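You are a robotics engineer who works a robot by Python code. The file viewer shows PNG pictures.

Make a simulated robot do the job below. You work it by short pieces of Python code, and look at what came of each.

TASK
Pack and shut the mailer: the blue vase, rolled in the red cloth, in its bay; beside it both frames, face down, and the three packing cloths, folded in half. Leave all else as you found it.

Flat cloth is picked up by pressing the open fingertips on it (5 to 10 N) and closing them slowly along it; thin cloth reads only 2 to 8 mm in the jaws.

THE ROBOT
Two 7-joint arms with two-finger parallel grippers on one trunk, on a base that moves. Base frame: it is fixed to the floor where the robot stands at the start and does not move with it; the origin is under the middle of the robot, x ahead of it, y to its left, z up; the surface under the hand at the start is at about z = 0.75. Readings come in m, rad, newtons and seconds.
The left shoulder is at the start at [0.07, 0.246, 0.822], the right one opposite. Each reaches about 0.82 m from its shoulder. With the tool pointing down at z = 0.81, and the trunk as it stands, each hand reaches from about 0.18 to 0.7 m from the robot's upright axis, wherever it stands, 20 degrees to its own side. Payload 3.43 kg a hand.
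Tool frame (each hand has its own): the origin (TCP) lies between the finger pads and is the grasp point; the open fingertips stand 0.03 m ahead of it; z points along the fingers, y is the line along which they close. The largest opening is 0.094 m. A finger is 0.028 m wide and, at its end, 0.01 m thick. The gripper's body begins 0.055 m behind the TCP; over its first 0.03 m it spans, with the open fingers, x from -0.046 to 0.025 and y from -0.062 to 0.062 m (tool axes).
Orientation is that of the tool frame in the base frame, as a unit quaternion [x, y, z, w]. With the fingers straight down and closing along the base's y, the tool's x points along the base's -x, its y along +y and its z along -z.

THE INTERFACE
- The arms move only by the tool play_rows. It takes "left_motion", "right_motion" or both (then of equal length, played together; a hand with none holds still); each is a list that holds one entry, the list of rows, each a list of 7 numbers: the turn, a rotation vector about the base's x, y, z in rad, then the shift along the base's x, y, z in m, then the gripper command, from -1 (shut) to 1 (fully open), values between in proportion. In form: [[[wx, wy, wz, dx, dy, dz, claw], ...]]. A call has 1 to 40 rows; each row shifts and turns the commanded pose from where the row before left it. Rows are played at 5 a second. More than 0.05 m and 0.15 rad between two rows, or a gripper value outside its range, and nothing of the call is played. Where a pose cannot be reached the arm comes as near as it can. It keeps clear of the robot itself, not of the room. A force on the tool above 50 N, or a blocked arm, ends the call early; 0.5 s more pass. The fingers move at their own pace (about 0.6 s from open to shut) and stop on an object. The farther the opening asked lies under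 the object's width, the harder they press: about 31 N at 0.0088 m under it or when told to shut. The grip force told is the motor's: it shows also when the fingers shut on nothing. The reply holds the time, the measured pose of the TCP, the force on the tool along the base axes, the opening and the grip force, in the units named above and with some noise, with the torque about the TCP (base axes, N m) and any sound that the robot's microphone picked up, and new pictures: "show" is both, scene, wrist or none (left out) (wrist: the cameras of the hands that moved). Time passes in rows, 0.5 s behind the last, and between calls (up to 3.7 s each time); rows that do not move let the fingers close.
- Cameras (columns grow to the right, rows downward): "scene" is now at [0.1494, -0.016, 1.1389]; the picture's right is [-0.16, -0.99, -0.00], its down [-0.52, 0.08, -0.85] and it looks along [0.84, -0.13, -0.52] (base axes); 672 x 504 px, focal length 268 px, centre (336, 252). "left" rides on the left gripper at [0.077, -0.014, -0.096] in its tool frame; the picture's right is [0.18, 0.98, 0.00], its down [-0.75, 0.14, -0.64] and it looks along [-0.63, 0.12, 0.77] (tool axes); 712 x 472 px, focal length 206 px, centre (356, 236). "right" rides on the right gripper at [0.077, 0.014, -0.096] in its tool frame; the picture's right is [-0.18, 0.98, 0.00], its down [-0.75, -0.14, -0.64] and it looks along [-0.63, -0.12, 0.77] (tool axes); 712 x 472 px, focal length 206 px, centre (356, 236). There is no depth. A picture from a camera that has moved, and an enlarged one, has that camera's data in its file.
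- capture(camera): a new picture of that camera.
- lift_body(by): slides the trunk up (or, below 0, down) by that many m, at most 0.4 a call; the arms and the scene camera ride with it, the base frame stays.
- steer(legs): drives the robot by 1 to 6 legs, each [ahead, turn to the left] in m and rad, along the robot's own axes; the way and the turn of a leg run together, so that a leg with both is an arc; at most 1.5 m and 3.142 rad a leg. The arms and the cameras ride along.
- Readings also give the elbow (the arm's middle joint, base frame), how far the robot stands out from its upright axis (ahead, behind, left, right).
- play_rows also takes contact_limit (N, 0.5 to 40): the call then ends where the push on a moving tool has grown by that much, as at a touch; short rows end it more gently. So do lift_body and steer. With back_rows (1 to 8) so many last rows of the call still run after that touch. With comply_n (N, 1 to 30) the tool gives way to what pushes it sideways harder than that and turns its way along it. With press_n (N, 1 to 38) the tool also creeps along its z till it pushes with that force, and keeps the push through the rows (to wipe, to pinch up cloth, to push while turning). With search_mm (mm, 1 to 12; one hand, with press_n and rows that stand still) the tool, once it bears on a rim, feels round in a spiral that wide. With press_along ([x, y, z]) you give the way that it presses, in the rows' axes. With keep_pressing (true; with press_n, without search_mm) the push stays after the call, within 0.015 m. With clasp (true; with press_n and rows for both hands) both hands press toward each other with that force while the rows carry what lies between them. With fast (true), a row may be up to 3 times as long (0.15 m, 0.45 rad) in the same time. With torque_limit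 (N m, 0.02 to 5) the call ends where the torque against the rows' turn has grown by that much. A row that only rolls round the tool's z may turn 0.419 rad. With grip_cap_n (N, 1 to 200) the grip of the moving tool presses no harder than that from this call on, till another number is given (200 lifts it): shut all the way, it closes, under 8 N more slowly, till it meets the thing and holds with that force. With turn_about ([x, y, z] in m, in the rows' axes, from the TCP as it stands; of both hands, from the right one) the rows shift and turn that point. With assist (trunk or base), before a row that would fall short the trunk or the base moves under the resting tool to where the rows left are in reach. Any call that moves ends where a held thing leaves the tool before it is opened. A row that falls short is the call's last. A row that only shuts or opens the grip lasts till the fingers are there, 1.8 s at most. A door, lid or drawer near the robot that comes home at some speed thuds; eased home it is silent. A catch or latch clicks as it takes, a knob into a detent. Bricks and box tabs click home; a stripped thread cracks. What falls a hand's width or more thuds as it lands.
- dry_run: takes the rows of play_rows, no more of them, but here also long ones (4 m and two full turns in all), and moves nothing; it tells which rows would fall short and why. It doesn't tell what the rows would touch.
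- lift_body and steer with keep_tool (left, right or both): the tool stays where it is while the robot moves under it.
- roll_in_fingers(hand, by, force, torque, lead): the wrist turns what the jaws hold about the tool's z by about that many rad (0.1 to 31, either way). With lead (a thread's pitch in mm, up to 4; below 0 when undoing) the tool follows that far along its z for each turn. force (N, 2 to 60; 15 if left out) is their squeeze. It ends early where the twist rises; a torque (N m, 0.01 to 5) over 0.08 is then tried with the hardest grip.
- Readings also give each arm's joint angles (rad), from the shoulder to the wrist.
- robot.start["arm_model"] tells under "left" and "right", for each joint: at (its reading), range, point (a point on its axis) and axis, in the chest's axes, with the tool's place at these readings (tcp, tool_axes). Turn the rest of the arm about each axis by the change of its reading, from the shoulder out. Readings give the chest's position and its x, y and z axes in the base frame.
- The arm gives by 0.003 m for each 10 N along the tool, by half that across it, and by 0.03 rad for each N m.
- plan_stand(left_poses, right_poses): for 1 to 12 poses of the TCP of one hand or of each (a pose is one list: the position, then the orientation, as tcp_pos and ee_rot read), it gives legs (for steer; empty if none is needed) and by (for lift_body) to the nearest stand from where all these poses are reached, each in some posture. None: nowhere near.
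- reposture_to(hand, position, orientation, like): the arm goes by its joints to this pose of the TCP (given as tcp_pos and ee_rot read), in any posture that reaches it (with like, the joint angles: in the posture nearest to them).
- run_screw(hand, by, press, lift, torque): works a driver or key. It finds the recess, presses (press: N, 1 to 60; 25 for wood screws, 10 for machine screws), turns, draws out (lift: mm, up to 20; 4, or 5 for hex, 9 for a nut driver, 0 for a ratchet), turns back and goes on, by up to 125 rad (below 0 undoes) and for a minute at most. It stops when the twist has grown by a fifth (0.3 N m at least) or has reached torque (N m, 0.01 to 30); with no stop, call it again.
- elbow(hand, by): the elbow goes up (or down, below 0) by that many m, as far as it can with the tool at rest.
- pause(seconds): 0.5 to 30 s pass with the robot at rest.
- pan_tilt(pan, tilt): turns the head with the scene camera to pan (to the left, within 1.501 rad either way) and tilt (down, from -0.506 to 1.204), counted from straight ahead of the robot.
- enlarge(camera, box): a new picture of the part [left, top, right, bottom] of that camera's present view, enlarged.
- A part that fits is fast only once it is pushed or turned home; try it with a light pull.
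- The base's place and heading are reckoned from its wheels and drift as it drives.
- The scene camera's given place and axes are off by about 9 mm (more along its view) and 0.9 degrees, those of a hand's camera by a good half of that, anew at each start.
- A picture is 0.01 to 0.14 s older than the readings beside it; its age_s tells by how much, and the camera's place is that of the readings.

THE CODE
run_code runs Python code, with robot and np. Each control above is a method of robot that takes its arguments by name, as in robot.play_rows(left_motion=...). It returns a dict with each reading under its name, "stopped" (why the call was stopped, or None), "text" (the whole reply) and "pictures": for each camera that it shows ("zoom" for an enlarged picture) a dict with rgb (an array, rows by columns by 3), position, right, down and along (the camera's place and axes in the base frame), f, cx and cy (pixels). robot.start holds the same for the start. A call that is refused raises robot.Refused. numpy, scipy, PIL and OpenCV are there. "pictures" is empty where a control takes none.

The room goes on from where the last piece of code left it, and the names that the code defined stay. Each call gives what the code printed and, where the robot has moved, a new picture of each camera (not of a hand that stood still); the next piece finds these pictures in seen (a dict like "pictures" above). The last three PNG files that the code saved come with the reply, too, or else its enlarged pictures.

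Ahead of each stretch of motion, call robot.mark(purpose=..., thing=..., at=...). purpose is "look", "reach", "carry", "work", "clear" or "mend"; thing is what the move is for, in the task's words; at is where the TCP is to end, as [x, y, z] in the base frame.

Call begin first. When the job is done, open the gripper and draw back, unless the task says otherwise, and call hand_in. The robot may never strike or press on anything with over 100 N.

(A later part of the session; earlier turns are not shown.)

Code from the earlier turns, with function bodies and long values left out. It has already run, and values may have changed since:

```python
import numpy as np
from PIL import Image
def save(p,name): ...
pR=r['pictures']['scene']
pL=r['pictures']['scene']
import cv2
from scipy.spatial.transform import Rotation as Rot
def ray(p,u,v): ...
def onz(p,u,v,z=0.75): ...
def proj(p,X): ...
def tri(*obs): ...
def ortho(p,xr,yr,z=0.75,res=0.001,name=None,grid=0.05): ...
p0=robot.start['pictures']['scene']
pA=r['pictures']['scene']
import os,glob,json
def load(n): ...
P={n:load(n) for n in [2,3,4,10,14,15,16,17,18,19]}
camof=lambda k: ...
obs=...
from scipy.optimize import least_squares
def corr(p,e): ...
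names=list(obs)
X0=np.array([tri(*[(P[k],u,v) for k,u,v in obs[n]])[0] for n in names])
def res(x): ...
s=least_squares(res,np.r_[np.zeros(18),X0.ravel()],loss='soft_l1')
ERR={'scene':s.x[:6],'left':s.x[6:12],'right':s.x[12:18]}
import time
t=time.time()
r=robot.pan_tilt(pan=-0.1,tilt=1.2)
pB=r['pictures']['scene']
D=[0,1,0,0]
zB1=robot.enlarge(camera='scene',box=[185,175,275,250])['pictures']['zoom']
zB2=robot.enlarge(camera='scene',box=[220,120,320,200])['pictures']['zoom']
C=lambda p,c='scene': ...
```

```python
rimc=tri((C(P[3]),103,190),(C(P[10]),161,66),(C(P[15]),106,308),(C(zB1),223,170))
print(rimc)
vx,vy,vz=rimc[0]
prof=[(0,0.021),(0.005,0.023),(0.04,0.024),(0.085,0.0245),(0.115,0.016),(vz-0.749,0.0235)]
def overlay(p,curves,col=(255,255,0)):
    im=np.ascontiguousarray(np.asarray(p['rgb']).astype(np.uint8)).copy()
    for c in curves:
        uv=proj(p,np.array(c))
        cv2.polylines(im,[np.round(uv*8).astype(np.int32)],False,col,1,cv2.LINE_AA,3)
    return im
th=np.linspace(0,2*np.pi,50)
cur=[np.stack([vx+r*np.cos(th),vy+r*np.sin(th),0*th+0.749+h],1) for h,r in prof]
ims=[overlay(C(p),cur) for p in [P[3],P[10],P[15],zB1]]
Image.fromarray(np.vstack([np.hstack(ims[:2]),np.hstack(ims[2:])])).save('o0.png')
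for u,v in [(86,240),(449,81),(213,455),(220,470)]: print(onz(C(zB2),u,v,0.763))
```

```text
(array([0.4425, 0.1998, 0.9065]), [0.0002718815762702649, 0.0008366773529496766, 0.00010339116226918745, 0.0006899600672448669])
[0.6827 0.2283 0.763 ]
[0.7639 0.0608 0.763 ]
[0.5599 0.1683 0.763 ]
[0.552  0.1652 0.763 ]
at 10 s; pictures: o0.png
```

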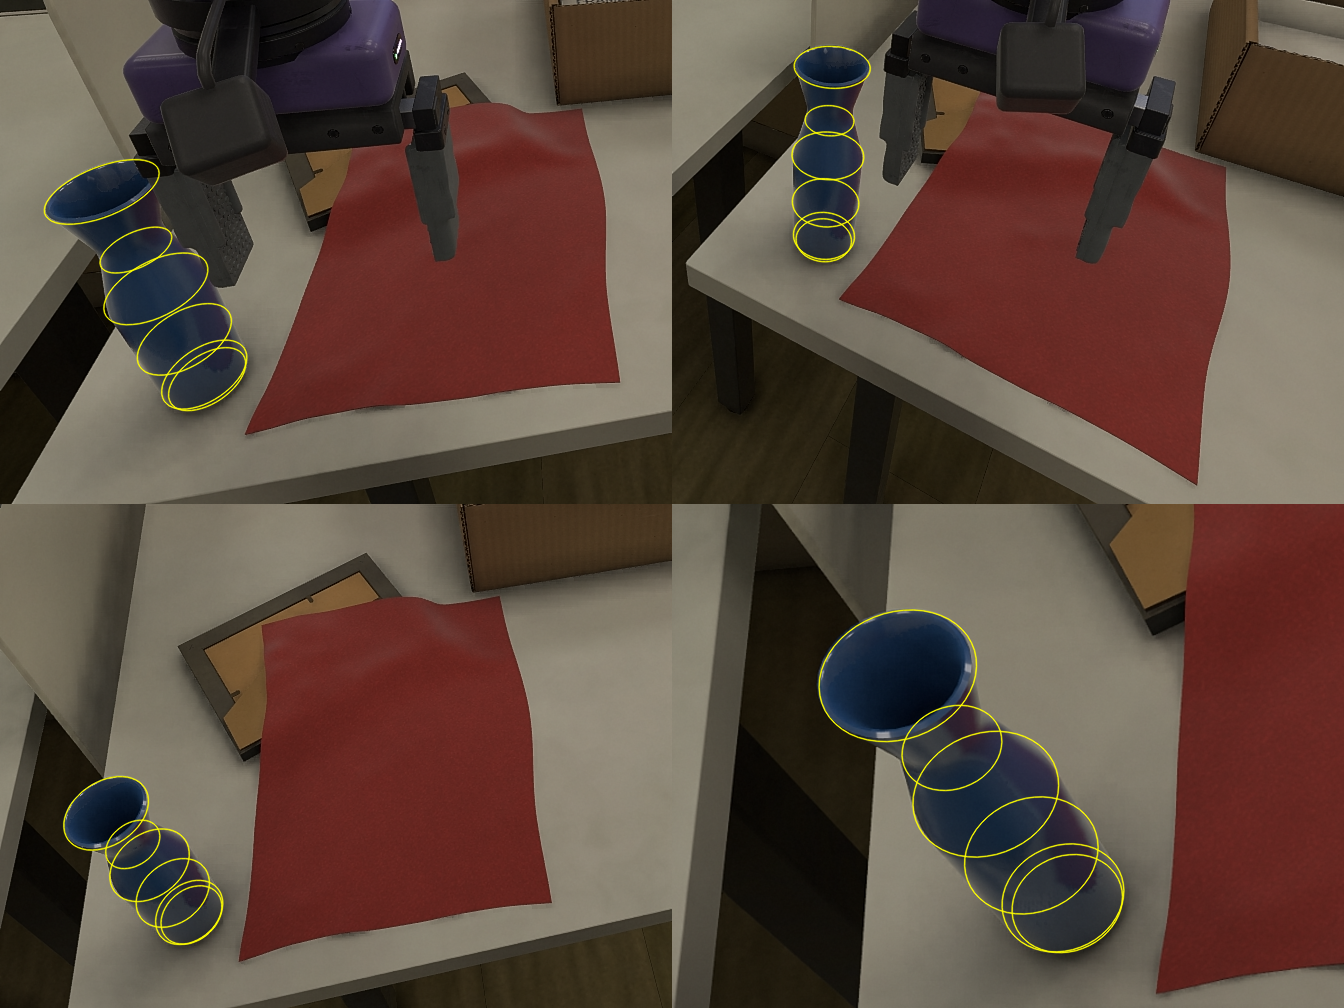

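```python
from scipy.spatial.transform import Slerp
from scipy.interpolate import PchipInterpolator
ST=dict(r)
def upd(r):
    for k,v in r.items():
        if k not in('pictures','text'): ST[k]=v
    return r
GR={'left':1.0,'right':1.0}
def pose(h): return np.array(ST[h+'_tcp_pos'],float),Rot.from_quat(ST[h+'_ee_rot'])
def ori(z,y=None,x=None):
    z=np.array(z,float);z/=np.linalg.norm(z)
    if y is not None:
        y=np.array(y,float);y-=z*(y@z);y/=np.linalg.norm(y);x=np.cross(y,z)
    else:
        x=np.array(x,float);x-=z*(x@z);x/=np.linalg.norm(x);y=np.cross(z,x)
    return Rot.from_matrix(np.stack([x,y,z],1))
RD=Rot.from_quat([0,1,0,0])
rx=lambda a:Rot.from_euler('x',a,degrees=True);ry=lambda a:Rot.from_euler('y',a,degrees=True);rz=lambda a:Rot.from_euler('z',a,degrees=True)
gap=lambda w:float(np.clip(2*w/0.094-1,-1,1))
def curve(start,wps,g0,v,w):
    Ps=[start[0]];Rs=[start[1]];Gs=[g0]
    for wp in wps:
        Ps.append(np.array(wp[0],float) if wp[0] is not None else Ps[-1])
        Rs.append(wp[1] if len(wp)>1 and wp[1] is not None else Rs[-1])
        Gs.append(wp[2] if len(wp)>2 and wp[2] is not None else Gs[-1])
    T=[0]
    for i,wp in enumerate(wps):
        vv=wp[3] if len(wp)>3 else v
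        T.append(T[-1]+max(np.linalg.norm(Ps[i+1]-Ps[i])/vv,(Rs[i+1]*Rs[i].inv()).magnitude()/w,0.3))
    return np.array(T),np.array(Ps),Rs,np.array(Gs)
def sample(T,Ps,Rs,Gs,n,ease=True):
    if ease and n>=5:
        k=np.ones(n);k[0]=k[-1]=0.45;k[1]=k[-2]=0.85
    else: k=np.ones(n)
    t=np.r_[0,np.cumsum(k)];t=np.clip(t/t[-1]*T[-1],0,T[-1])
    pp=PchipInterpolator(T,Ps)(t) if len(T)>2 else Ps[0]+np.outer(t/T[-1],Ps[1]-Ps[0])
    rr=Slerp(T,Rot.concatenate(Rs))(t);gg=np.interp(t,T,Gs)
    return [list(map(float,np.r_[(rr[i+1]*rr[i].inv()).as_rotvec(),pp[i+1]-pp[i],np.clip(gg[i+1],-1,1)])) for i in range(n)]
def mkrows(L=None,R=None,v=0.035,w=0.12,n=None,start=None):
    cs={h:curve(start[h] if start and h in start else pose(h),wp,GR[h],v,w) for h,wp in(('left',L),('right',R)) if wp}
    N=n or int(np.ceil(max(c[0][-1] for c in cs.values())+1.0))
    while True:
        out={h+'_motion':[sample(*c,N)] for h,c in cs.items()}
        a=np.array([o[0] for o in out.values()])
        if np.linalg.norm(a[...,:3],axis=-1).max()<0.148 and np.linalg.norm(a[...,3:6],axis=-1).max()<0.049: return out
        N+=1
def brief(r):
    s='t=%.1f stopped=%s'%(r['clock'],r['stopped'])
    for h in('left','right'):
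        R=Rot.from_quat(r[h+'_ee_rot']).as_matrix()
        s+='\n %s p=%s z=%s y=%s F=%s M=%s gap=%.4f grip=%.1f'%(h[0],np.array(r[h+'_tcp_pos']),R[:,2].round(2),R[:,1].round(2),r[h+'_ft_force'],r[h+'_moment'],r[h+'_finger_gap'],r[h+'_gripper_force'])
    keys=('clock:','left_','right_','trunk travel','robot x','stands out','chest ','head pan','at ')
    ex=[l for l in r['text'].split('\n') if not l.startswith(keys)]
    print(s,'\n',' | '.join(ex))
def play(m,**kw):
    n=len(list(m.values())[0][0])
    for i in range(0,n,40):
        r=upd(robot.play_rows(**{k:[v[0][i:i+40]] for k,v in m.items()},**kw))
        for k,v in m.items(): GR[k.split('_')[0]]=v[0][min(i+39,n-1)][6]
        if r['stopped']: break
    brief(r);return r
def go(L=None,R=None,v=0.035,w=0.12,n=None,**kw): return play(mkrows(L,R,v,w,n),**kw)
def dry(L=None,R=None,v=0.045,w=0.14):
    m=mkrows(L,R,v,w)
    if len(list(m.values())[0][0])>40:
        m={h+'_motion':[sample(*curve(pose(h),wp,GR[h],v,w),40,False)] for h,wp in(('left',L),('right',R)) if wp}
    print(robot.dry_run(**m)['text'])
beta=25
Rg=ry(-(90-beta))*RD
print(Rg.as_matrix())
G=np.array([0.4425,0.200,0.809]);d_v=0.011
Tg=G-d_v*Rg.apply([0,0,1])
Rl=rz(90)*ry(90)*Rg
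print(Rl.as_matrix(), (Rl*Rg.inv()).apply([0,0,1]))
Gl=np.array([0.538,0.035,0.776]);Tl=Gl-d_v*Rl.apply([0,0,1])
wpL=[([0.39,0.19,0.97],Rg),([0.395,0.2,0.86],Rg),(Tg,Rg)]
dry(L=wpL,R=[([0.40,-0.17,1.02],rz(90)*RD)])
dry(L=wpL+[(Tg+[0,0,0.07],Rg),(Tl+[0,0,0.08],Rl),(Tl,Rl)])
```

```text
[[-0.4226  0.      0.9063]
 [ 0.      1.      0.    ]
 [-0.9063  0.     -0.4226]]
[[-0.     -1.     -0.    ]
 [-0.9063  0.     -0.4226]
 [ 0.4226  0.     -0.9063]] [0. 1. 0.]
left hand would fall short: row 6, 7, 8, 9, 10, 11 (row 6: joint 1, 4 at its end (1 is at the shoulder); short by 0.026 m and 0.105 rad; another posture of the arm reaches the last pose; with assist the robot looks for a place from which the rows are in reach)
left hand would fall short: row 6, 7, 8, 9, 10, 11, 12 (row 6: joint 4 at its end (1 is at the shoulder); short by 0.012 m and 0.052 rad; another posture of the arm reaches the last pose; with assist the robot looks for a place from which the rows are in reach)
at 10 s; pictures: scene
```

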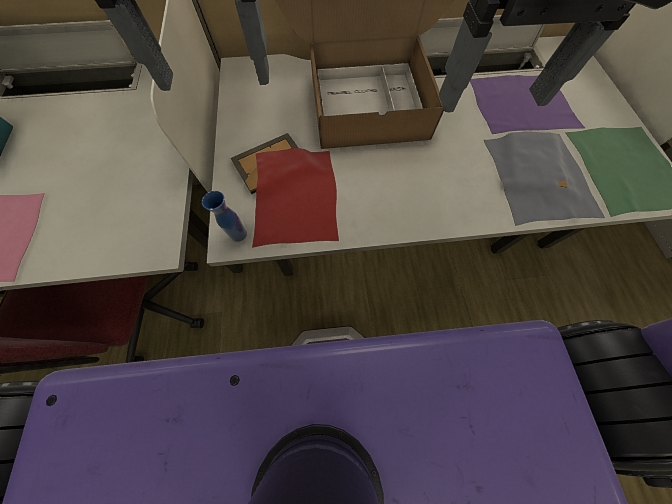

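```python
AM=robot.start['arm_model']
def fk(h,q):
    m=AM[h];R=np.eye(3);t=np.zeros(3);pts=[]
    for i in range(7):
        p=np.array(m['point'][i]);a=np.array(m['axis'][i]);a=a/np.linalg.norm(a)
        pts.append(R@p+t)
        Ri=Rot.from_rotvec(a*(q[i]-m['at'][i])).as_matrix()
        t=t+R@(p-Ri@p);R=R@Ri
    return R@np.array(m['tcp'])+t,R@np.array(m['tool_axes']).T,np.array(pts)
for q4 in (0.035,0.3,1.0,2.0,2.5):
    q=list(AM['left']['at']);q[3]=q4;_,_,pts=fk('left',q);print(q4,np.linalg.norm(pts[5]-pts[1]))
for b in (25,35,45):
  Rg=ry(-(90-b))*RD;Tg=G-d_v*Rg.apply([0,0,1]);Rl=rz(90)*ry(90)*Rg;Tl=Gl-d_v*Rl.apply([0,0,1])
  wpL=[([0.44,0.2,0.99],ry(-(90-b)*0.55)*RD),([0.415,0.2,0.89],Rg),(Tg,Rg)]
  print(b);dry(L=wpL+[(Tg+[0.01,0,0.05],Rg),(Tl+[0,0,0.08],Rl),(Tl,Rl)])
```

```text
0.035 0.6249293016165274
0.3 0.6258703996178506
1.0 0.5764066704794778
2.0 0.38883608190288665
2.5 0.2565452909941613
25
left hand would fall short: row 8, 9, 10 (row 8: joint 4 at its end (1 is at the shoulder); short by 0.026 m and 0.14 rad; another posture of the arm reaches the last pose; with assist the robot looks for a place from which the rows are in reach)
35
left hand would fall short: row 8, 9, 10 (row 8: joint 4 at its end (1 is at the shoulder); short by 0.005 m and 0.017 rad; another posture of the arm reaches the last pose; with assist the robot looks for a place from which the rows are in reach)
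45
left hand would fall short: row 9 (row 9: joint 4 at its end (1 is at the shoulder); short by 0.039 m and 0.14 rad; another posture of the arm reaches the last pose; with assist the robot looks for a place from which the rows are in reach)
at 10 s; pictures: scene
```

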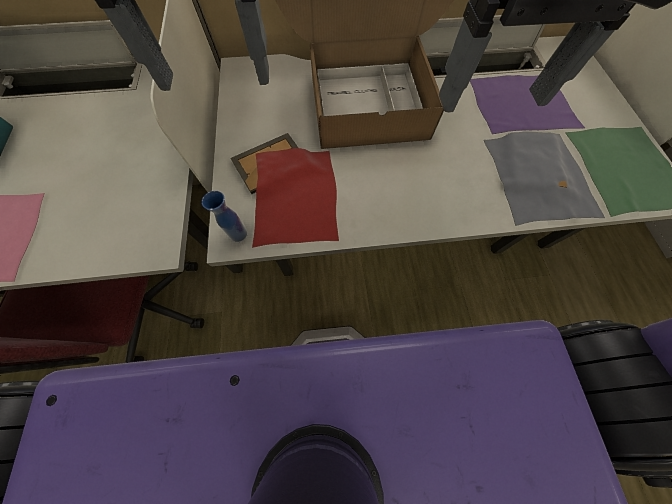

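```python
b=30;d_v=0.012
for yaw in (45,60):
  Rg=rz(yaw)*ry(-(90-b))*RD;Tg=G-d_v*Rg.apply([0,0,1]);Rl=rz(90)*ry(b)*RD;Tl=Gl-d_v*Rl.apply([0,0,1])
  back=rz(yaw).apply([-1,0,0])
  wpL=[(Tg+0.05*back+[0,0,0.15],rz(yaw)*ry(-(90-b)*0.8)*RD),(Tg+0.05*back+[0,0,0.05],Rg),(Tg,Rg)]
  print(yaw,Rl.apply([0,0,1]),(Rl*Rg.inv()).apply([0,0,1]));dry(L=wpL+[(Tg+[0,0,0.05],Rg),(Tl+[0,0,0.08],Rl),(Tl,Rl)])
  dry(L=wpL,R=[([0.42,-0.17,1.0],rz(90)*RD)])
```

```text
45 [-0.    -0.5   -0.866] [0. 1. 0.]
left hand would fall short: row 10, 11, 12, 13 (row 10: the arm would meet the robot's body; short by 0.022 m and 0.052 rad; another posture of the arm reaches the last pose; with assist the robot looks for a place from which the rows are in reach)
left hand would fall short: row 10, 11, 12, 13 (row 10: the arm would meet the robot's body; short by 0.041 m and 0.087 rad; another posture of the arm reaches the last pose; with assist the robot looks for a place from which the rows are in reach)
60 [-0.    -0.5   -0.866] [0. 1. 0.]
left hand would fall short: row 11, 12, 13 (row 11: the arm would meet the robot's body; short by 0.023 m and 0.052 rad; another posture of the arm reaches the last pose; with assist the robot looks for a place from which the rows are in reach)
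left hand would fall short: row 11, 12, 13, 14, 15 (row 11: the arm would meet the robot's body; short by 0.006 m and 0.017 rad; another posture of the arm reaches the last pose; with assist the robot looks for a place from which the rows are in reach)
at 10 s; pictures: scene
```

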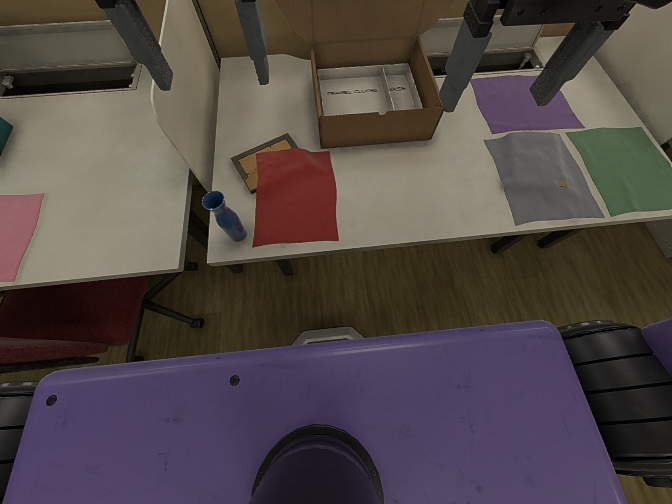

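```python
b=30;d_v=0.012
for yaw in (-30,-45):
  Rg=rz(yaw)*ry(-(90-b))*RD;Tg=G-d_v*Rg.apply([0,0,1]);Rl=rz(90)*ry(b)*RD;Tl=Gl-d_v*Rl.apply([0,0,1])
  back=rz(yaw).apply([-1,0,0])
  wpL=[(Tg+0.0*back+[0,0,0.17],rz(yaw)*ry(-35)*RD),(Tg+0.018*back+[0,0,0.07],rz(yaw)*ry(-52)*RD),(Tg,Rg)]
  print(yaw);dry(L=wpL+[(Tg+[0.01,-0.01,0.04],Rg),([0.5,0.1,0.89],rz(30)*ry(-15)*RD),(Tl+[0,0,0.06],Rl),(Tl,Rl)])
  dry(L=wpL,R=[([0.42,-0.17,1.0],rz(90)*RD)])
```

```text
-30
left hand would fall short: row 8, 9 (row 8: joint 4 at its end (1 is at the shoulder); short by 0.011 m and 0.035 rad; another posture of the arm reaches the last pose; with assist the robot looks for a place from which the rows are in reach)
left hand would fall short: row 9, 10 (row 9: joint 4 at its end (1 is at the shoulder); short by 0.013 m and 0.035 rad; another posture of the arm reaches the last pose; with assist the robot looks for a place from which the rows are in reach)
-45
every row is in reach
every row is in reach
at 10 s; pictures: scene
```

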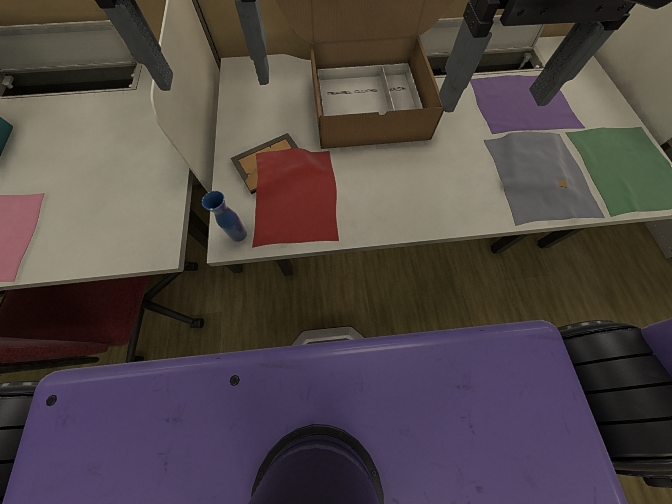

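```python
robot.mark(purpose='reach',thing='blue vase',at=list(map(float,Tg)))
r=go(L=wpL,R=[([0.42,-0.17,1.0],rz(90)*RD)],v=0.035,w=0.12,show='both')
print(Tg)
```

```text
t=14.0 stopped=None
 l p=[0.4342 0.2073 0.8148] z=[ 0.61 -0.61 -0.5 ] y=[ 0.71  0.71 -0.  ] F=[3.2, 0.7, 2.0] M=[0.21, 0.49, -0.32] gap=0.0940 grip=0.0
 r p=[ 0.4198 -0.17    1.0004] z=[-0. -0. -1.] y=[-1.  0.  0.] F=[2.2, 1.0, -3.0] M=[-0.12, 0.26, -0.1] gap=0.0940 grip=0.1 
 left joints allow a turn about the tool's z of: [2.967, -3.316] | right joints allow a turn about the tool's z of: [4.363, -3.84]
[0.4352 0.2073 0.815 ]
at 14 s; pictures: scene, right, left
```

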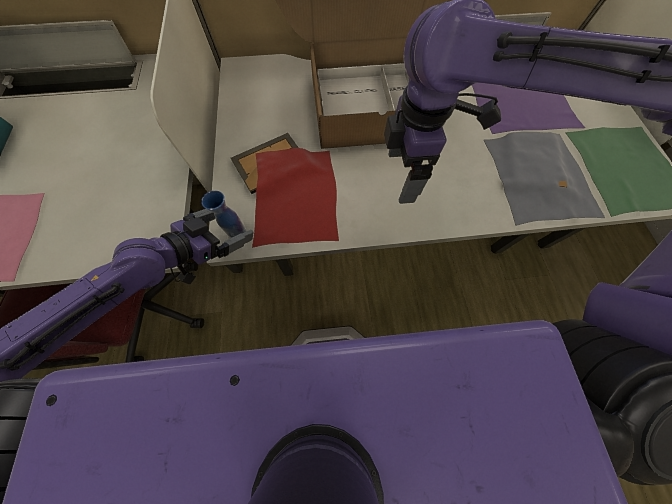

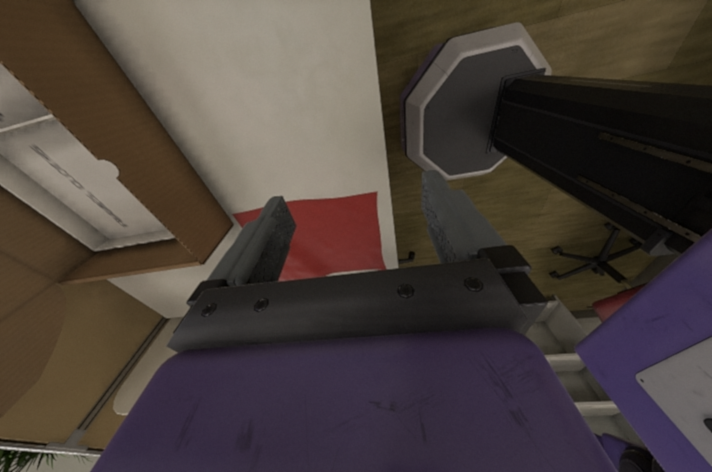

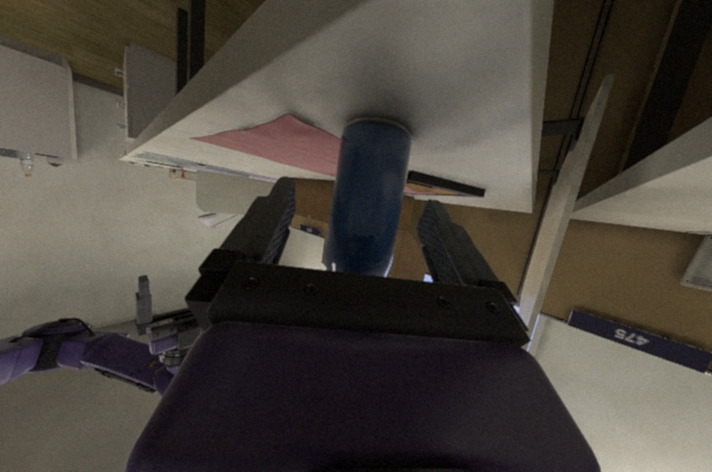

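```python
pl=C(seen['left'],'left');pr=C(seen['right'],'right');ps=C(seen['scene'])
def onplane(p,u,v,n,d):
    o,dd=ray(p,u,v);n=np.array(n,float);return o+dd*(d-o@n)/(dd@n)
for x in (0.10,0.125): print('chest corner',onplane(pr,577,345,[1,0,0],x),onplane(pr,712,222,[1,0,0],x),onplane(pr,650,468,[1,0,0],x))
for z in (0.15,0.2,0.25,0.3): print(z,'col',onz(pr,505,82,z),onz(pr,493,148,z),'base',onz(pr,406,100,z),onz(pr,408,152,z),onz(pr,452,38,z),onz(pr,522,22,z))
print(tri((pr,406,100),(C(pB),352,327)),tri((pr,408,152),(C(pB),303,332)))
Image.fromarray(overlay(pl,cur)).save('o0.png')
z=robot.enlarge(camera='scene',box=[150,170,280,290]);save(z['pictures']['zoom'],'o1.png')
```

```text
chest corner [0.1    0.1904 0.9441] [ 0.1    -0.0724  0.9398] [0.1    0.2272 1.0838]
chest corner [0.125  0.1547 0.9566] [ 0.125  -0.0865  0.9527] [0.125  0.1885 1.0849]
0.15 col [-0.1195 -0.0936  0.15  ] [-0.1312  0.1458  0.15  ] base [ 0.2399 -0.1038  0.15  ] [0.237  0.0952 0.15  ] [ 0.0848 -0.2507  0.15  ] [-0.1309 -0.2481  0.15  ]
0.2 col [-0.0918 -0.1016  0.2   ] [-0.1029  0.1252  0.2   ] base [ 0.2487 -0.1112  0.2   ] [0.2459 0.0772 0.2   ] [ 0.1018 -0.2504  0.2   ] [-0.1026 -0.2479  0.2   ]
0.25 col [-0.0641 -0.1096  0.25  ] [-0.0745  0.1045  0.25  ] base [ 0.2574 -0.1187  0.25  ] [0.2548 0.0593 0.25  ] [ 0.1187 -0.2501  0.25  ] [-0.0743 -0.2478  0.25  ]
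0.3 col [-0.0364 -0.1176  0.3   ] [-0.0462  0.0839  0.3   ] base [ 0.2662 -0.1261  0.3   ] [0.2637 0.0413 0.3   ] [ 0.1356 -0.2498  0.3   ] [-0.0459 -0.2476  0.3   ]
(array([ 0.2454, -0.1083,  0.1808]), [0.00011751088448527959, 0.0001175108844852798]) (array([0.2428, 0.1002, 0.1537]), [0.008116822022537069, 0.008116822022537084])
at 14 s; pictures: o0.png, o1.png
```

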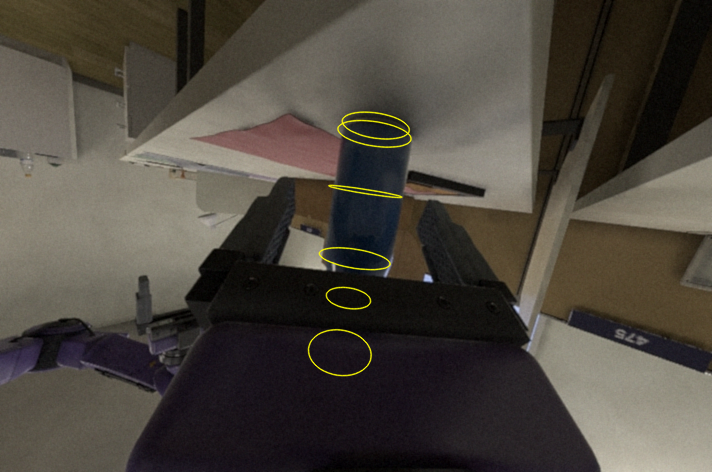

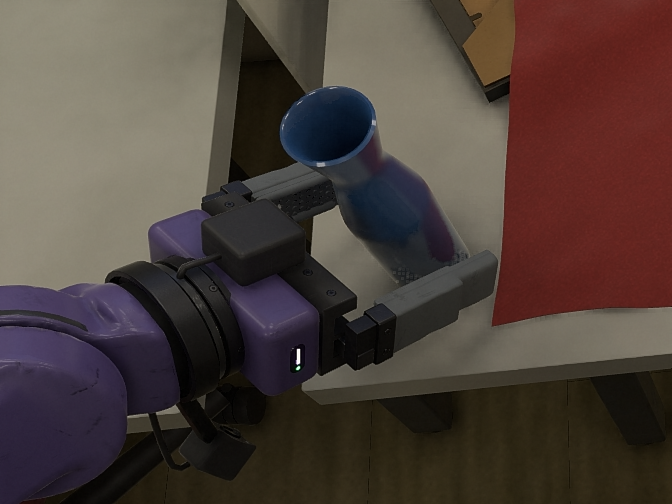

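```python
r=play({'left_motion':[[[0,0,0,0,0,0,-1]]*2]},grip_cap_n=20)
assert 0.04<r['left_finger_gap']<0.056
robot.mark(purpose='carry',thing='blue vase',at=list(map(float,Tl)))
wp=[(Tg+[0.005,-0.005,0.04],Rg),([0.49,0.11,0.885],rz(30)*ry(-15)*RD),(Tl+[0,0,0.035],Rl)]
dry(L=wp)
r=go(L=wp,v=0.03,w=0.11,show='both')
zz=robot.enlarge(camera='scene',box=[220,130,370,260])
```

```text
t=16.2 stopped=None
 l p=[0.4348 0.2073 0.8153] z=[ 0.61 -0.61 -0.5 ] y=[0.71 0.71 0.  ] F=[3.0, 0.6, 2.2] M=[0.14, 0.54, -0.37] gap=0.0488 grip=18.2
 r p=[ 0.4197 -0.1701  1.0004] z=[-0. -0. -1.] y=[-1.  0.  0.] F=[2.2, 0.9, -2.8] M=[-0.1, 0.26, -0.1] gap=0.0940 grip=0.0 
 left joints allow a turn about the tool's z of: [2.967, -3.316]
left hand would fall short: row 5, 6, 7, 8, 9, 10, 11, 12, 13, 14, 15, 16, 17, 18, 19, 20, 21, 22 (row 5: joint 1, 2 at its end (1 is at the shoulder); short by 0.006 m and 0.07 rad; another posture of the arm reaches the last pose; with assist the robot looks for a place from which the rows are in reach)
t=18.1 stopped=None
 l p=[0.4532 0.1812 0.8704] z=[ 0.65 -0.36 -0.66] y=[ 0.4   0.91 -0.11] F=[1.8, 0.2, 0.2] M=[0.15, 0.41, -0.12] gap=0.0487 grip=18.3
 r p=[ 0.4201 -0.1696  1.0004] z=[-0. -0. -1.] y=[-1.  0.  0.] F=[2.6, 0.7, -2.7] M=[-0.07, 0.31, -0.11] gap=0.0940 grip=0.0 
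 left hand out of reach, approached as far as the arm can: row 7 (row 7: joint 1, 2 at its end (1 is at the shoulder); short by 0.01 m and 0.105 rad) | left joints allow a turn about the tool's z of: [3.491, -2.269]
at 18 s; pictures: scene, left, 049_zoom.png
```

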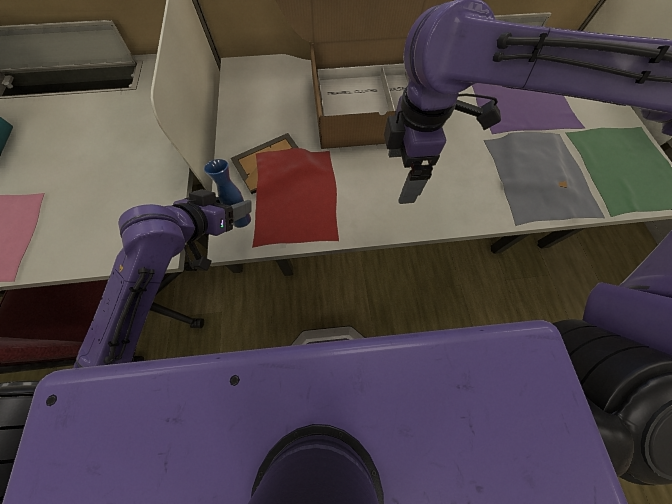

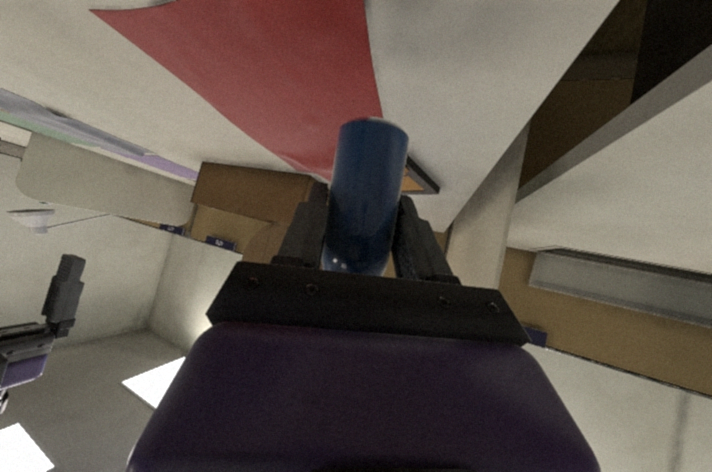

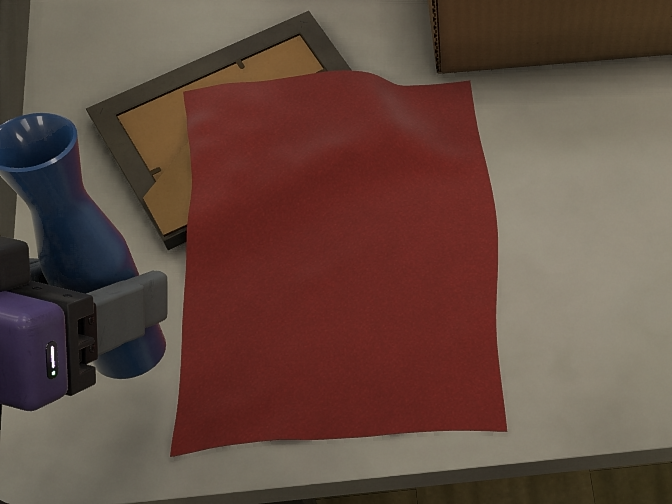

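```python
print(ST['left_joint angles'],ST['left_elbow'],ST['right_joint angles'],ST['right_elbow'])
def chest(): return np.array(ST['chest position']),np.array(ST['chest axes']).T
def ik(h,p,R,q0,ch=None,wq=0.002,margin=0.03):
    c,A=ch or chest();pt=A.T@(np.array(p)-c);Rt=A.T@R.as_matrix();rg=np.array(AM[h]['range'])
    lo,hi=rg[:,0]+margin,rg[:,1]-margin;q0=np.clip(q0,lo+1e-4,hi-1e-4)
    def f(q):
        pp,RR,_=fk(h,q);return np.r_[pp-pt,0.3*Rot.from_matrix(RR@Rt.T).as_rotvec(),wq*(q-q0)]
    s=least_squares(f,q0,bounds=(lo,hi),max_nfev=60)
    return s.x,np.linalg.norm(s.fun[:6]),A@fk(h,s.x)[2][3]+c
rng=np.random.default_rng(0)
def postures(h,p,R,n=25,ch=None):
    rg=np.array(AM[h]['range']);out=[]
    for i in range(n):
        q,e,el=ik(h,p,R,rng.uniform(rg[:,0],rg[:,1]),ch)
        if e<0.002: out.append((q,el))
    return sorted(out,key=lambda a:a[0][0])
for q,el in postures('left',Tl+[0,0,0.035],Rl): print(q.round(2),el.round(2))
print('now')
for q,el in postures('left',*pose('left')): print(q.round(2),el.round(2))
```

```text
[2.958, 2.557, -0.14, 2.389, -2.196, -1.377, 0.588] [0.055, 0.403, 0.877] [2.082, 0.909, 1.229, 2.096, -0.709, -1.792, 0.11] [0.249, -0.458, 1.211]
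[ 0.63  0.26  2.54  1.49  0.37  1.91 -1.53] [0.26 0.3  0.91]
[ 0.74  0.38  2.36  1.49  0.61  1.75 -1.39] [0.27 0.33 0.93]
[ 0.91  0.5   2.09  1.49 -1.34 -1.53  2.8 ] [0.29 0.36 0.97]
[ 1.05  0.55  1.89  1.49  1.09  1.39 -1.17] [0.3  0.37 1.  ]
[ 1.38  0.58  1.44  1.49  1.51  1.09 -1.09] [0.32 0.38 1.07]
[ 1.48  0.56  1.31  1.49 -0.96 -1.    2.59] [0.33 0.38 1.09]
[ 1.52  0.55  1.26  1.49  1.7   0.97 -1.09] [0.33 0.37 1.1 ]
[ 1.59  0.53  1.16  1.49 -0.86 -0.91  2.51] [0.33 0.37 1.11]
[ 1.82  0.39  0.82  1.49 -0.48 -0.71  2.24] [0.34 0.34 1.17]
[ 1.83  0.38  0.79  1.49 -0.44 -0.7   2.21] [0.34 0.33 1.17]
[ 1.96  0.24  0.58  1.49  2.79  0.62 -1.54] [0.34 0.3  1.21]
[ 2.07 -0.01  0.31  1.49 -2.83  0.67 -2.  ] [0.34 0.24 1.24]
[ 2.09 -0.07  0.24  1.49  0.81 -0.7   1.41] [0.33 0.22 1.24]
[ 2.12 -0.25  0.07  1.49  1.18 -0.84  1.26] [0.32 0.17 1.24]
[ 2.12 -0.37 -0.04  1.49 -2.24  0.94 -2.42] [0.32 0.14 1.24]
[ 2.12 -0.37 -0.04  1.49  1.4  -0.95  1.22] [0.32 0.14 1.24]
[ 2.12 -0.37 -0.04  1.49  1.4  -0.94  1.22] [0.32 0.14 1.24]
now
[-1.12  1.93 -2.51  2.39 -2.61 -0.7   1.64] [0.19 0.51 1.15]
[-1.09  1.94 -2.54  2.39 -2.62 -0.69  1.67] [0.19 0.51 1.16]
[-1.09  1.94 -2.54  2.39 -2.62 -0.69  1.67] [0.19 0.51 1.16]
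[ 0.19  1.2   2.54  2.39 -2.3  -0.98  1.04] [0.12 0.51 1.01]
[ 0.83  1.34  1.87  2.39 -2.39 -0.86  1.24] [0.14 0.52 1.07]
[ 1.    1.35  1.7   2.39 -2.41 -0.84  1.28] [0.15 0.52 1.08]
[ 1.15  1.35  1.54  2.39  0.29  0.82 -2.25] [0.15 0.52 1.08]
[ 1.25  1.35  1.44  2.39  0.28  0.81 -2.22] [0.16 0.52 1.09]
[ 1.98  1.23  0.68  2.39  0.18  0.71 -1.89] [0.18 0.51 1.15]
[ 2.39  0.73  0.19  2.39 -0.28  0.63 -0.96] [0.24 0.43 1.26]
[ 2.42  0.59  0.14  2.39 -0.41  0.66 -0.75] [0.25 0.4  1.28]
[ 2.43  0.51  0.12  2.39 -0.49  0.68 -0.62] [0.26 0.39 1.3 ]
[ 2.44 -0.37 -0.11  2.39 -0.91  1.14  0.26] [0.27 0.14 1.31]
[ 2.44 -0.34 -0.1   2.39 -0.9   1.12  0.23] [0.27 0.15 1.31]
[ 2.45 -0.28 -0.08  2.39  2.83 -1.08 -2.37] [0.27 0.17 1.32]
[ 2.45  0.26  0.05  2.39 -0.67  0.78 -0.3 ] [0.27 0.32 1.32]
[ 2.46  0.12  0.02  2.39 -0.74  0.85 -0.16] [0.27 0.28 1.33]
at 18 s; pictures: none, as the robot has not moved
```

```python
qn=np.array(ST['left_joint angles']);c,A=chest()
vs=[Rg.inv().apply(G+[0,0,h]-Tg) for h in(-0.06,0.097)]
def jpath(h,q0,q1,pts=vs,n=21):
    out=[]
    for s in np.linspace(0,1,n):
        p,R,J=fk(h,q0+(q1-q0)*s);out.append([p+c]+[p+c+R@v for v in pts]+[J[3]+c,J[5]+c])
    return np.array(out)
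for tp,tR,nm in [(Tl+[0,0,0.12],Rl,'lay'),(np.array([0.5,0.1,0.93]),rz(30)*ry(-15)*RD,'mid'),(np.array([0.5,0.12,0.93]),rz(0)*ry(-40)*RD,'mid2')]:
  for q,el in postures('left',tp,tR,40):
    o=jpath('left',qn,q);line=o[0,0]+np.outer(np.linspace(0,1,21),o[-1,0]-o[0,0])
    dv=np.linalg.norm(o[:,0]-line,axis=1).max()
    if dv<0.25: print(nm,q.round(2),'dev %.2f'%dv,o[:,:3].reshape(-1,3).min(0).round(2),o[:,:3].reshape(-1,3).max(0).round(2))
```

```text
lay [ 2.25  0.11  0.41  1.58  0.41 -0.76  1.77] dev 0.25 [ 0.36 -0.02  0.75] [0.55 0.41 0.96]
lay [ 2.26  0.08  0.38  1.58  0.48 -0.76  1.73] dev 0.25 [ 0.35 -0.02  0.75] [0.55 0.41 0.96]
mid [ 2.17  0.39  0.89  1.85  1.39  1.31 -1.71] dev 0.23 [0.43 0.08 0.8 ] [0.64 0.32 1.12]
mid [ 2.25  0.33  0.8   1.85  1.51  1.21 -1.69] dev 0.22 [0.43 0.08 0.8 ] [0.64 0.32 1.12]
mid [ 2.29  0.29  0.76  1.85  1.58  1.15 -1.69] dev 0.22 [0.42 0.08 0.8 ] [0.64 0.31 1.11]
mid [ 2.4   0.17  0.63  1.85 -0.81 -0.99  1.95] dev 0.23 [0.42 0.08 0.77] [0.59 0.39 1.02]
mid [ 2.41  0.15  0.62  1.85  1.83  0.98 -1.72] dev 0.20 [0.41 0.08 0.8 ] [0.63 0.29 1.11]
mid [ 2.41  0.14  0.61  1.85 -0.78 -0.96  1.93] dev 0.23 [0.42 0.08 0.77] [0.59 0.39 1.02]
mid [ 2.51 -0.02  0.49  1.85 -0.58 -0.81  1.74] dev 0.22 [0.42 0.08 0.77] [0.58 0.37 1.03]
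mid [ 2.65 -0.37  0.27  1.85  0.11 -0.65  1.17] dev 0.20 [0.39 0.08 0.77] [0.57 0.34 1.03]
mid2 [ 0.73  0.65  2.25  2.21 -0.28  2.07 -2.8 ] dev 0.22 [0.45 0.12 0.8 ] [0.62 0.28 1.17]
mid2 [ 0.76  0.67  2.22  2.21 -0.26  2.06 -2.77] dev 0.22 [0.45 0.12 0.8 ] [0.62 0.28 1.17]
mid2 [ 0.81  0.69  2.17  2.21 -0.21  2.03 -2.72] dev 0.21 [0.44 0.12 0.8 ] [0.62 0.28 1.17]
mid2 [ 1.04  0.79  1.94  2.21 -0.02  1.91 -2.5 ] dev 0.21 [0.44 0.12 0.8 ] [0.62 0.28 1.16]
mid2 [ 1.33  0.83  1.66  2.21  0.16  1.75 -2.28] dev 0.21 [0.44 0.12 0.8 ] [0.61 0.28 1.15]
mid2 [ 1.97  0.73  1.03  2.21 -1.85 -1.37  2.08] dev 0.24 [0.42 0.12 0.78] [0.56 0.4  1.02]
mid2 [ 2.09  0.66  0.91  2.21  0.59  1.27 -1.74] dev 0.15 [0.43 0.12 0.8 ] [0.58 0.25 1.12]
mid2 [ 2.13  0.64  0.87  2.21  0.61  1.24 -1.7 ] dev 0.15 [0.43 0.12 0.8 ] [0.57 0.24 1.12]
mid2 [ 2.15  0.63  0.86  2.21  0.62  1.22 -1.69] dev 0.15 [0.43 0.12 0.8 ] [0.57 0.24 1.12]
mid2 [ 2.19  0.59  0.82  2.21  0.65  1.18 -1.64] dev 0.14 [0.43 0.12 0.8 ] [0.57 0.24 1.12]
mid2 [ 2.23  0.56  0.78  2.21  0.67  1.14 -1.61] dev 0.14 [0.43 0.12 0.8 ] [0.57 0.23 1.12]
mid2 [ 2.32  0.47  0.69  2.21  0.73  1.03 -1.5 ] dev 0.13 [0.43 0.12 0.8 ] [0.57 0.22 1.11]
mid2 [ 2.61  0.01  0.42  2.21  0.87  0.55 -0.96] dev 0.09 [0.4  0.11 0.8 ] [0.55 0.2  1.07]
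mid2 [ 2.7  -0.2   0.34  2.21  0.76  0.35 -0.58] dev 0.08 [0.39 0.12 0.8 ] [0.55 0.21 1.06]
at 18 s; pictures: none, as the robot has not moved
```

```python
robot.mark(purpose='carry',thing='blue vase',at=list(map(float,Tl)))
r=upd(robot.reposture_to(hand='left',position=[0.5,0.12,0.93],orientation=list(map(float,(ry(-40)*RD).as_quat())),like=[2.23,0.56,0.78,2.21,0.67,1.14,-1.61]))
brief(r);print(r['left_joint angles'],r['left_elbow'])
def go(L=None,R=None,v=0.035,w=0.12,n=None,check=True,**kw):
    m=mkrows(L,R,v,w,n)
    if check:
        N=len(list(m.values())[0][0])
        md=m if N<=40 else {h+'_motion':[sample(*curve(pose(h),wp,GR[h],v,w),40,False)] for h,wp in(('left',L),('right',R)) if wp}
        t=robot.dry_run(**md)['text']
        if 'every row is in reach' not in t: raise RuntimeError(t)
    return play(m,**kw)
dry(L=[(Tl+[0,0,0.05],Rl),(Tl,Rl)])
```

```text
Traceback (most recent call last):
  File "code23", line 2, in <module>
    r=upd(robot.reposture_to(hand='left',position=[0.5,0.12,0.93],orientation=list(map(float,(ry(-40)*RD).as_quat())),like=[2.23,0.56,0.78,2.21,0.67,1.14,-1.61]))
          ~~~~~~~~~~~~~~~~~~^^^^^^^^^^^^^^^^^^^^^^^^^^^^^^^^^^^^^^^^^^^^^^^^^^^^^^^^^^^^^^^^^^^^^^^^^^^^^^^^^^^^^^^^^^^^^^^^^^^^^^^^^^^^^^^^^^^^^^^^^^^^^^^^^^^^^
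Refused: it found no way there; nothing moved
at 18 s; pictures: scene
```

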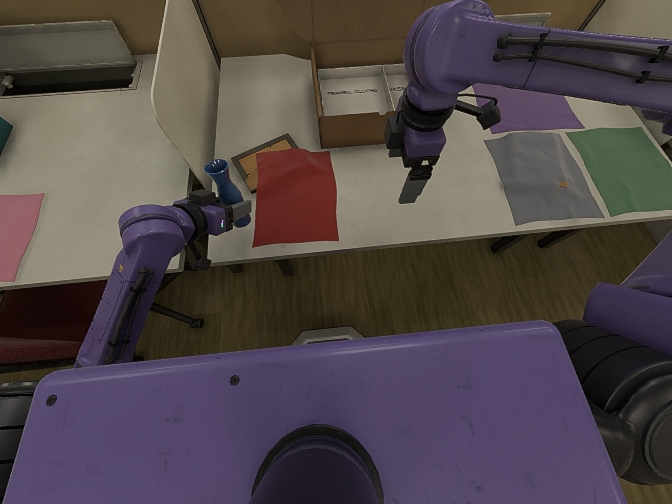

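```python
def go(L=None,R=None,v=0.035,w=0.12,n=None,check=True,**kw):
    m=mkrows(L,R,v,w,n)
    if check:
        N=len(list(m.values())[0][0])
        md=m if N<=40 else {h+'_motion':[sample(*curve(pose(h),wp,GR[h],v,w),40,False)] for h,wp in(('left',L),('right',R)) if wp}
        t=robot.dry_run(**md)['text']
        if 'every row is in reach' not in t: raise RuntimeError(t)
    return play(m,**kw)
o=jpath('left',qn,np.array([2.23,0.56,0.78,2.21,0.67,1.14,-1.61]),n=11);print(o.reshape(11,-1).round(2))
p,R=pose('left')
dry(L=[(p+[0,0,0.08],R)])
dry(L=[(p+[0,0.03,0.08],Rg)])
dry(L=[([0.44,0.2,0.985],rz(-45)*ry(-35)*RD)])
dry(L=[([0.45,0.2,0.985],rz(-45)*ry(-35)*RD),([0.5,0.1,0.95],rz(30)*ry(-15)*RD),(Tl+[0,0,0.06],Rl),(Tl,Rl)])
```

```text
[[0.45 0.18 0.87 0.45 0.18 0.8  0.48 0.18 0.96 0.05 0.4  0.88 0.33 0.25
  1.  ]
 [0.44 0.18 0.88 0.43 0.17 0.81 0.47 0.19 0.96 0.05 0.45 0.92 0.33 0.29
  0.99]
 [0.44 0.19 0.9  0.43 0.17 0.84 0.46 0.2  0.99 0.05 0.49 0.96 0.33 0.32
  1.  ]
 [0.44 0.2  0.94 0.44 0.17 0.88 0.46 0.21 1.03 0.06 0.52 1.01 0.34 0.34
  1.02]
 [0.46 0.2  0.98 0.46 0.17 0.92 0.48 0.23 1.06 0.07 0.53 1.07 0.35 0.34
  1.04]
 [0.49 0.2  1.01 0.49 0.16 0.95 0.5  0.23 1.09 0.1  0.54 1.12 0.36 0.33
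  1.06]
 [0.52 0.19 1.03 0.53 0.16 0.97 0.52 0.23 1.11 0.13 0.53 1.17 0.38 0.31
  1.07]
 [0.54 0.18 1.03 0.55 0.15 0.97 0.55 0.22 1.12 0.17 0.51 1.2  0.39 0.28
  1.09]
 [0.55 0.16 1.01 0.56 0.14 0.95 0.56 0.19 1.1  0.21 0.47 1.23 0.39 0.23
  1.09]
 [0.54 0.14 0.97 0.54 0.13 0.91 0.56 0.16 1.06 0.25 0.43 1.25 0.39 0.18
  1.09]
 [0.5  0.12 0.93 0.49 0.12 0.87 0.54 0.12 1.01 0.29 0.38 1.26 0.38 0.12
  1.08]]
left hand would fall short: row 1, 2, 3 (row 1: joint 1, 2 at its end (1 is at the shoulder); short by 0.019 m and 0.0 rad; another posture of the arm reaches the last pose; with assist the robot looks for a place from which the rows are in reach)
every row is in reach
left hand would fall short: row 1, 2, 3, 4, 5 (row 1: joint 1, 2 at its end (1 is at the shoulder); short by 0.011 m and 0.052 rad; another posture of the arm reaches the last pose; with assist the robot looks for a place from which the rows are in reach)
left hand would fall short: row 1, 2, 3, 4, 5, 6, 7, 8, 9, 10, 11, 12, 13, 14, 15, 16, 17, 18, 19, 20, 21 (row 1: joint 1, 2 at its end (1 is at the shoulder); short by 0.017 m and 0.052 rad; another posture of the arm reaches the last pose; with assist the robot looks for a place from which the rows are in reach)
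at 18 s; pictures: scene
```

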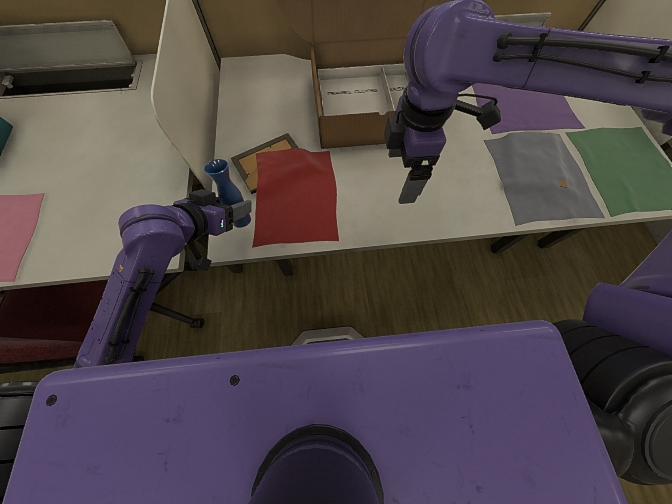

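```python
robot.mark(purpose='mend',thing='blue vase',at=[0.48,0.12,0.95])
r=go(L=[(p+[-0.005,0.025,0.08],Rg)]);print(r['left_joint angles'],r['left_elbow'])
qn=np.array(ST['left_joint angles'])
for tp,tR,nm in [(Tl+[0,0,0.14],Rl,'lay'),(np.array([0.48,0.1,0.95]),rz(30)*ry(-15)*RD,'mid'),(np.array([0.47,0.12,0.95]),rz(0)*ry(-30)*RD,'mid2')]:
  for q,el in postures('left',tp,tR,40):
    o=jpath('left',qn,q);line=o[0,0]+np.outer(np.linspace(0,1,21),o[-1,0]-o[0,0])
    dv=np.linalg.norm(o[:,0]-line,axis=1).max()
    if dv<0.2: print(nm,q.round(2),'dev %.2f'%dv,o[:,:3].reshape(-1,3).min(0).round(2),o[:,:3].reshape(-1,3).max(0).round(2))
dry(L=[([0.5,0.1,0.95],rz(30)*ry(-15)*RD),(Tl+[0,0,0.06],Rl),(Tl,Rl)])
```

```text
t=19.7 stopped=None
 l p=[0.4482 0.2065 0.9504] z=[ 0.61 -0.61 -0.5 ] y=[0.71 0.71 0.  ] F=[2.6, 0.8, 0.5] M=[0.22, 0.47, -0.31] gap=0.0487 grip=18.0
 r p=[ 0.42   -0.1699  1.0003] z=[-0. -0. -1.] y=[-1.  0.  0.] F=[2.3, 0.4, -3.0] M=[-0.03, 0.27, -0.11] gap=0.0940 grip=0.0 
 left joints allow a turn about the tool's z of: [2.967, -2.967]
[2.859, 2.194, 0.164, 2.407, -1.637, -1.012, 0.049] [0.052, 0.484, 0.955]
lay [ 1.9   0.54  1.05  1.58 -0.6  -0.99  2.54] dev 0.20 [ 0.44 -0.02  0.85] [0.58 0.38 1.04]
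lay [ 2.34  0.02  0.32  1.58  0.64 -0.83  1.68] dev 0.15 [ 0.4  -0.02  0.85] [0.56 0.32 1.04]
lay [ 2.4  -0.37 -0.01  1.58 -2.39  1.11 -2.32] dev 0.19 [ 0.45 -0.02  0.87] [0.66 0.33 1.04]
lay [ 2.4  -0.37 -0.01  1.58  1.35 -1.11  1.42] dev 0.17 [ 0.34 -0.02  0.84] [0.54 0.32 1.04]
lay [ 2.4  -0.37 -0.01  1.58  1.35 -1.11  1.42] dev 0.17 [ 0.34 -0.02  0.84] [0.54 0.32 1.04]
mid [ 1.51  0.62  1.67  1.93 -1.12 -2.12  2.53] dev 0.20 [0.42 0.08 0.85] [0.56 0.36 1.04]
mid [ 1.7   0.62  1.47  1.93 -1.11 -1.92  2.46] dev 0.19 [0.43 0.08 0.85] [0.57 0.35 1.04]
mid [ 2.13  0.5   1.03  1.93 -1.02 -1.48  2.27] dev 0.16 [0.44 0.08 0.86] [0.57 0.32 1.04]
mid [ 2.17  0.47  0.98  1.93 -1.01 -1.43  2.25] dev 0.15 [0.44 0.08 0.86] [0.57 0.32 1.04]
mid [ 2.3   0.38  0.84  1.93  1.5   1.26 -1.69] dev 0.20 [0.45 0.08 0.89] [0.62 0.27 1.17]
mid [ 2.33  0.35  0.81  1.93 -0.92 -1.23  2.13] dev 0.14 [0.44 0.08 0.87] [0.57 0.3  1.04]
mid [ 2.34  0.34  0.79  1.93  1.57  1.21 -1.68] dev 0.19 [0.45 0.08 0.89] [0.62 0.26 1.17]
mid [ 2.48  0.19  0.65  1.93  1.83  1.02 -1.71] dev 0.17 [0.44 0.08 0.89] [0.61 0.24 1.16]
mid [ 2.59  0.02  0.52  1.93  2.13  0.85 -1.81] dev 0.16 [0.44 0.08 0.89] [0.61 0.23 1.15]
mid [ 2.59  0.02  0.52  1.93  2.14  0.84 -1.82] dev 0.16 [0.44 0.08 0.89] [0.61 0.22 1.15]
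mid [ 2.7  -0.2   0.39  1.93  2.59  0.7  -2.07] dev 0.15 [0.43 0.08 0.89] [0.61 0.21 1.15]
mid [ 2.74 -0.3   0.34  1.93  0.   -0.68  1.28] dev 0.09 [0.42 0.08 0.88] [0.55 0.25 1.04]
mid [ 2.76 -0.37  0.3   1.93  0.17 -0.67  1.14] dev 0.09 [0.41 0.08 0.88] [0.55 0.24 1.04]
mid [ 2.76 -0.37  0.31  1.93  0.17 -0.67  1.15] dev 0.09 [0.41 0.08 0.88] [0.55 0.24 1.04]
mid2 [ 0.57  0.39  2.52  2.23 -1.64 -2.67  1.93] dev 0.18 [0.41 0.09 0.85] [0.52 0.4  1.04]
mid2 [ 0.57  0.4   2.52  2.23 -1.64 -2.66  1.94] dev 0.18 [0.41 0.09 0.85] [0.52 0.4  1.04]
mid2 [ 1.37  0.83  1.75  2.23 -1.56 -1.91  1.97] dev 0.17 [0.42 0.12 0.85] [0.54 0.36 1.04]
mid2 [ 1.54  0.85  1.58  2.23 -1.56 -1.79  1.96] dev 0.16 [0.43 0.12 0.86] [0.54 0.34 1.04]
mid2 [ 1.55  0.85  1.57  2.23 -1.56 -1.77  1.96] dev 0.16 [0.43 0.12 0.86] [0.54 0.34 1.04]
mid2 [ 1.6   0.84  1.52  2.23 -1.55 -1.75  1.96] dev 0.16 [0.43 0.12 0.86] [0.54 0.34 1.04]
mid2 [ 1.8   0.82  1.33  2.23  0.64  1.6  -2.13] dev 0.19 [0.45 0.12 0.89] [0.59 0.25 1.19]
mid2 [ 2.    0.78  1.13  2.23 -1.54 -1.45  1.96] dev 0.13 [0.44 0.12 0.87] [0.54 0.31 1.04]
mid2 [ 2.06  0.75  1.07  2.23 -1.53 -1.4   1.95] dev 0.13 [0.44 0.12 0.87] [0.54 0.3  1.04]
mid2 [ 2.37  0.56  0.77  2.23  1.06  1.07 -1.78] dev 0.15 [0.44 0.12 0.89] [0.56 0.21 1.17]
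mid2 [ 2.74  0.04  0.43  2.23  1.57  0.42 -1.54] dev 0.11 [0.42 0.08 0.89] [0.54 0.21 1.14]
mid2 [ 2.8  -0.11  0.38  2.23  1.79  0.26 -1.6 ] dev 0.11 [0.41 0.08 0.89] [0.53 0.21 1.14]
mid2 [ 2.83 -0.19  0.36  2.23  1.99  0.18 -1.72] dev 0.12 [0.4  0.08 0.89] [0.53 0.21 1.14]
mid2 [ 2.85 -0.22  0.34  2.23  2.16  0.15 -1.84] dev 0.12 [0.39 0.08 0.89] [0.53 0.21 1.14]
mid2 [ 2.86 -0.27  0.33  2.23 -0.65 -0.11  1.13] dev 0.06 [0.44 0.12 0.89] [0.53 0.22 1.07]
mid2 [ 2.89 -0.34  0.31  2.23  0.21 -0.09  0.3 ] dev 0.05 [0.41 0.12 0.89] [0.52 0.21 1.07]
mid2 [ 2.89 -0.35  0.31  2.23  0.28 -0.09  0.23] dev 0.06 [0.41 0.12 0.89] [0.52 0.21 1.07]
mid2 [ 2.89 -0.36  0.31  2.23  0.36 -0.09  0.15] dev 0.06 [0.4  0.12 0.89] [0.52 0.21 1.07]
mid2 [ 2.9  -0.37  0.3   2.23  0.54 -0.1  -0.01] dev 0.06 [0.4  0.12 0.89] [0.52 0.21 1.08]
mid2 [ 2.9  -0.37  0.31  2.23  0.52 -0.1   0.  ] dev 0.06 [0.4  0.12 0.89] [0.52 0.21 1.08]
every row is in reach
at 20 s; pictures: scene, left
```

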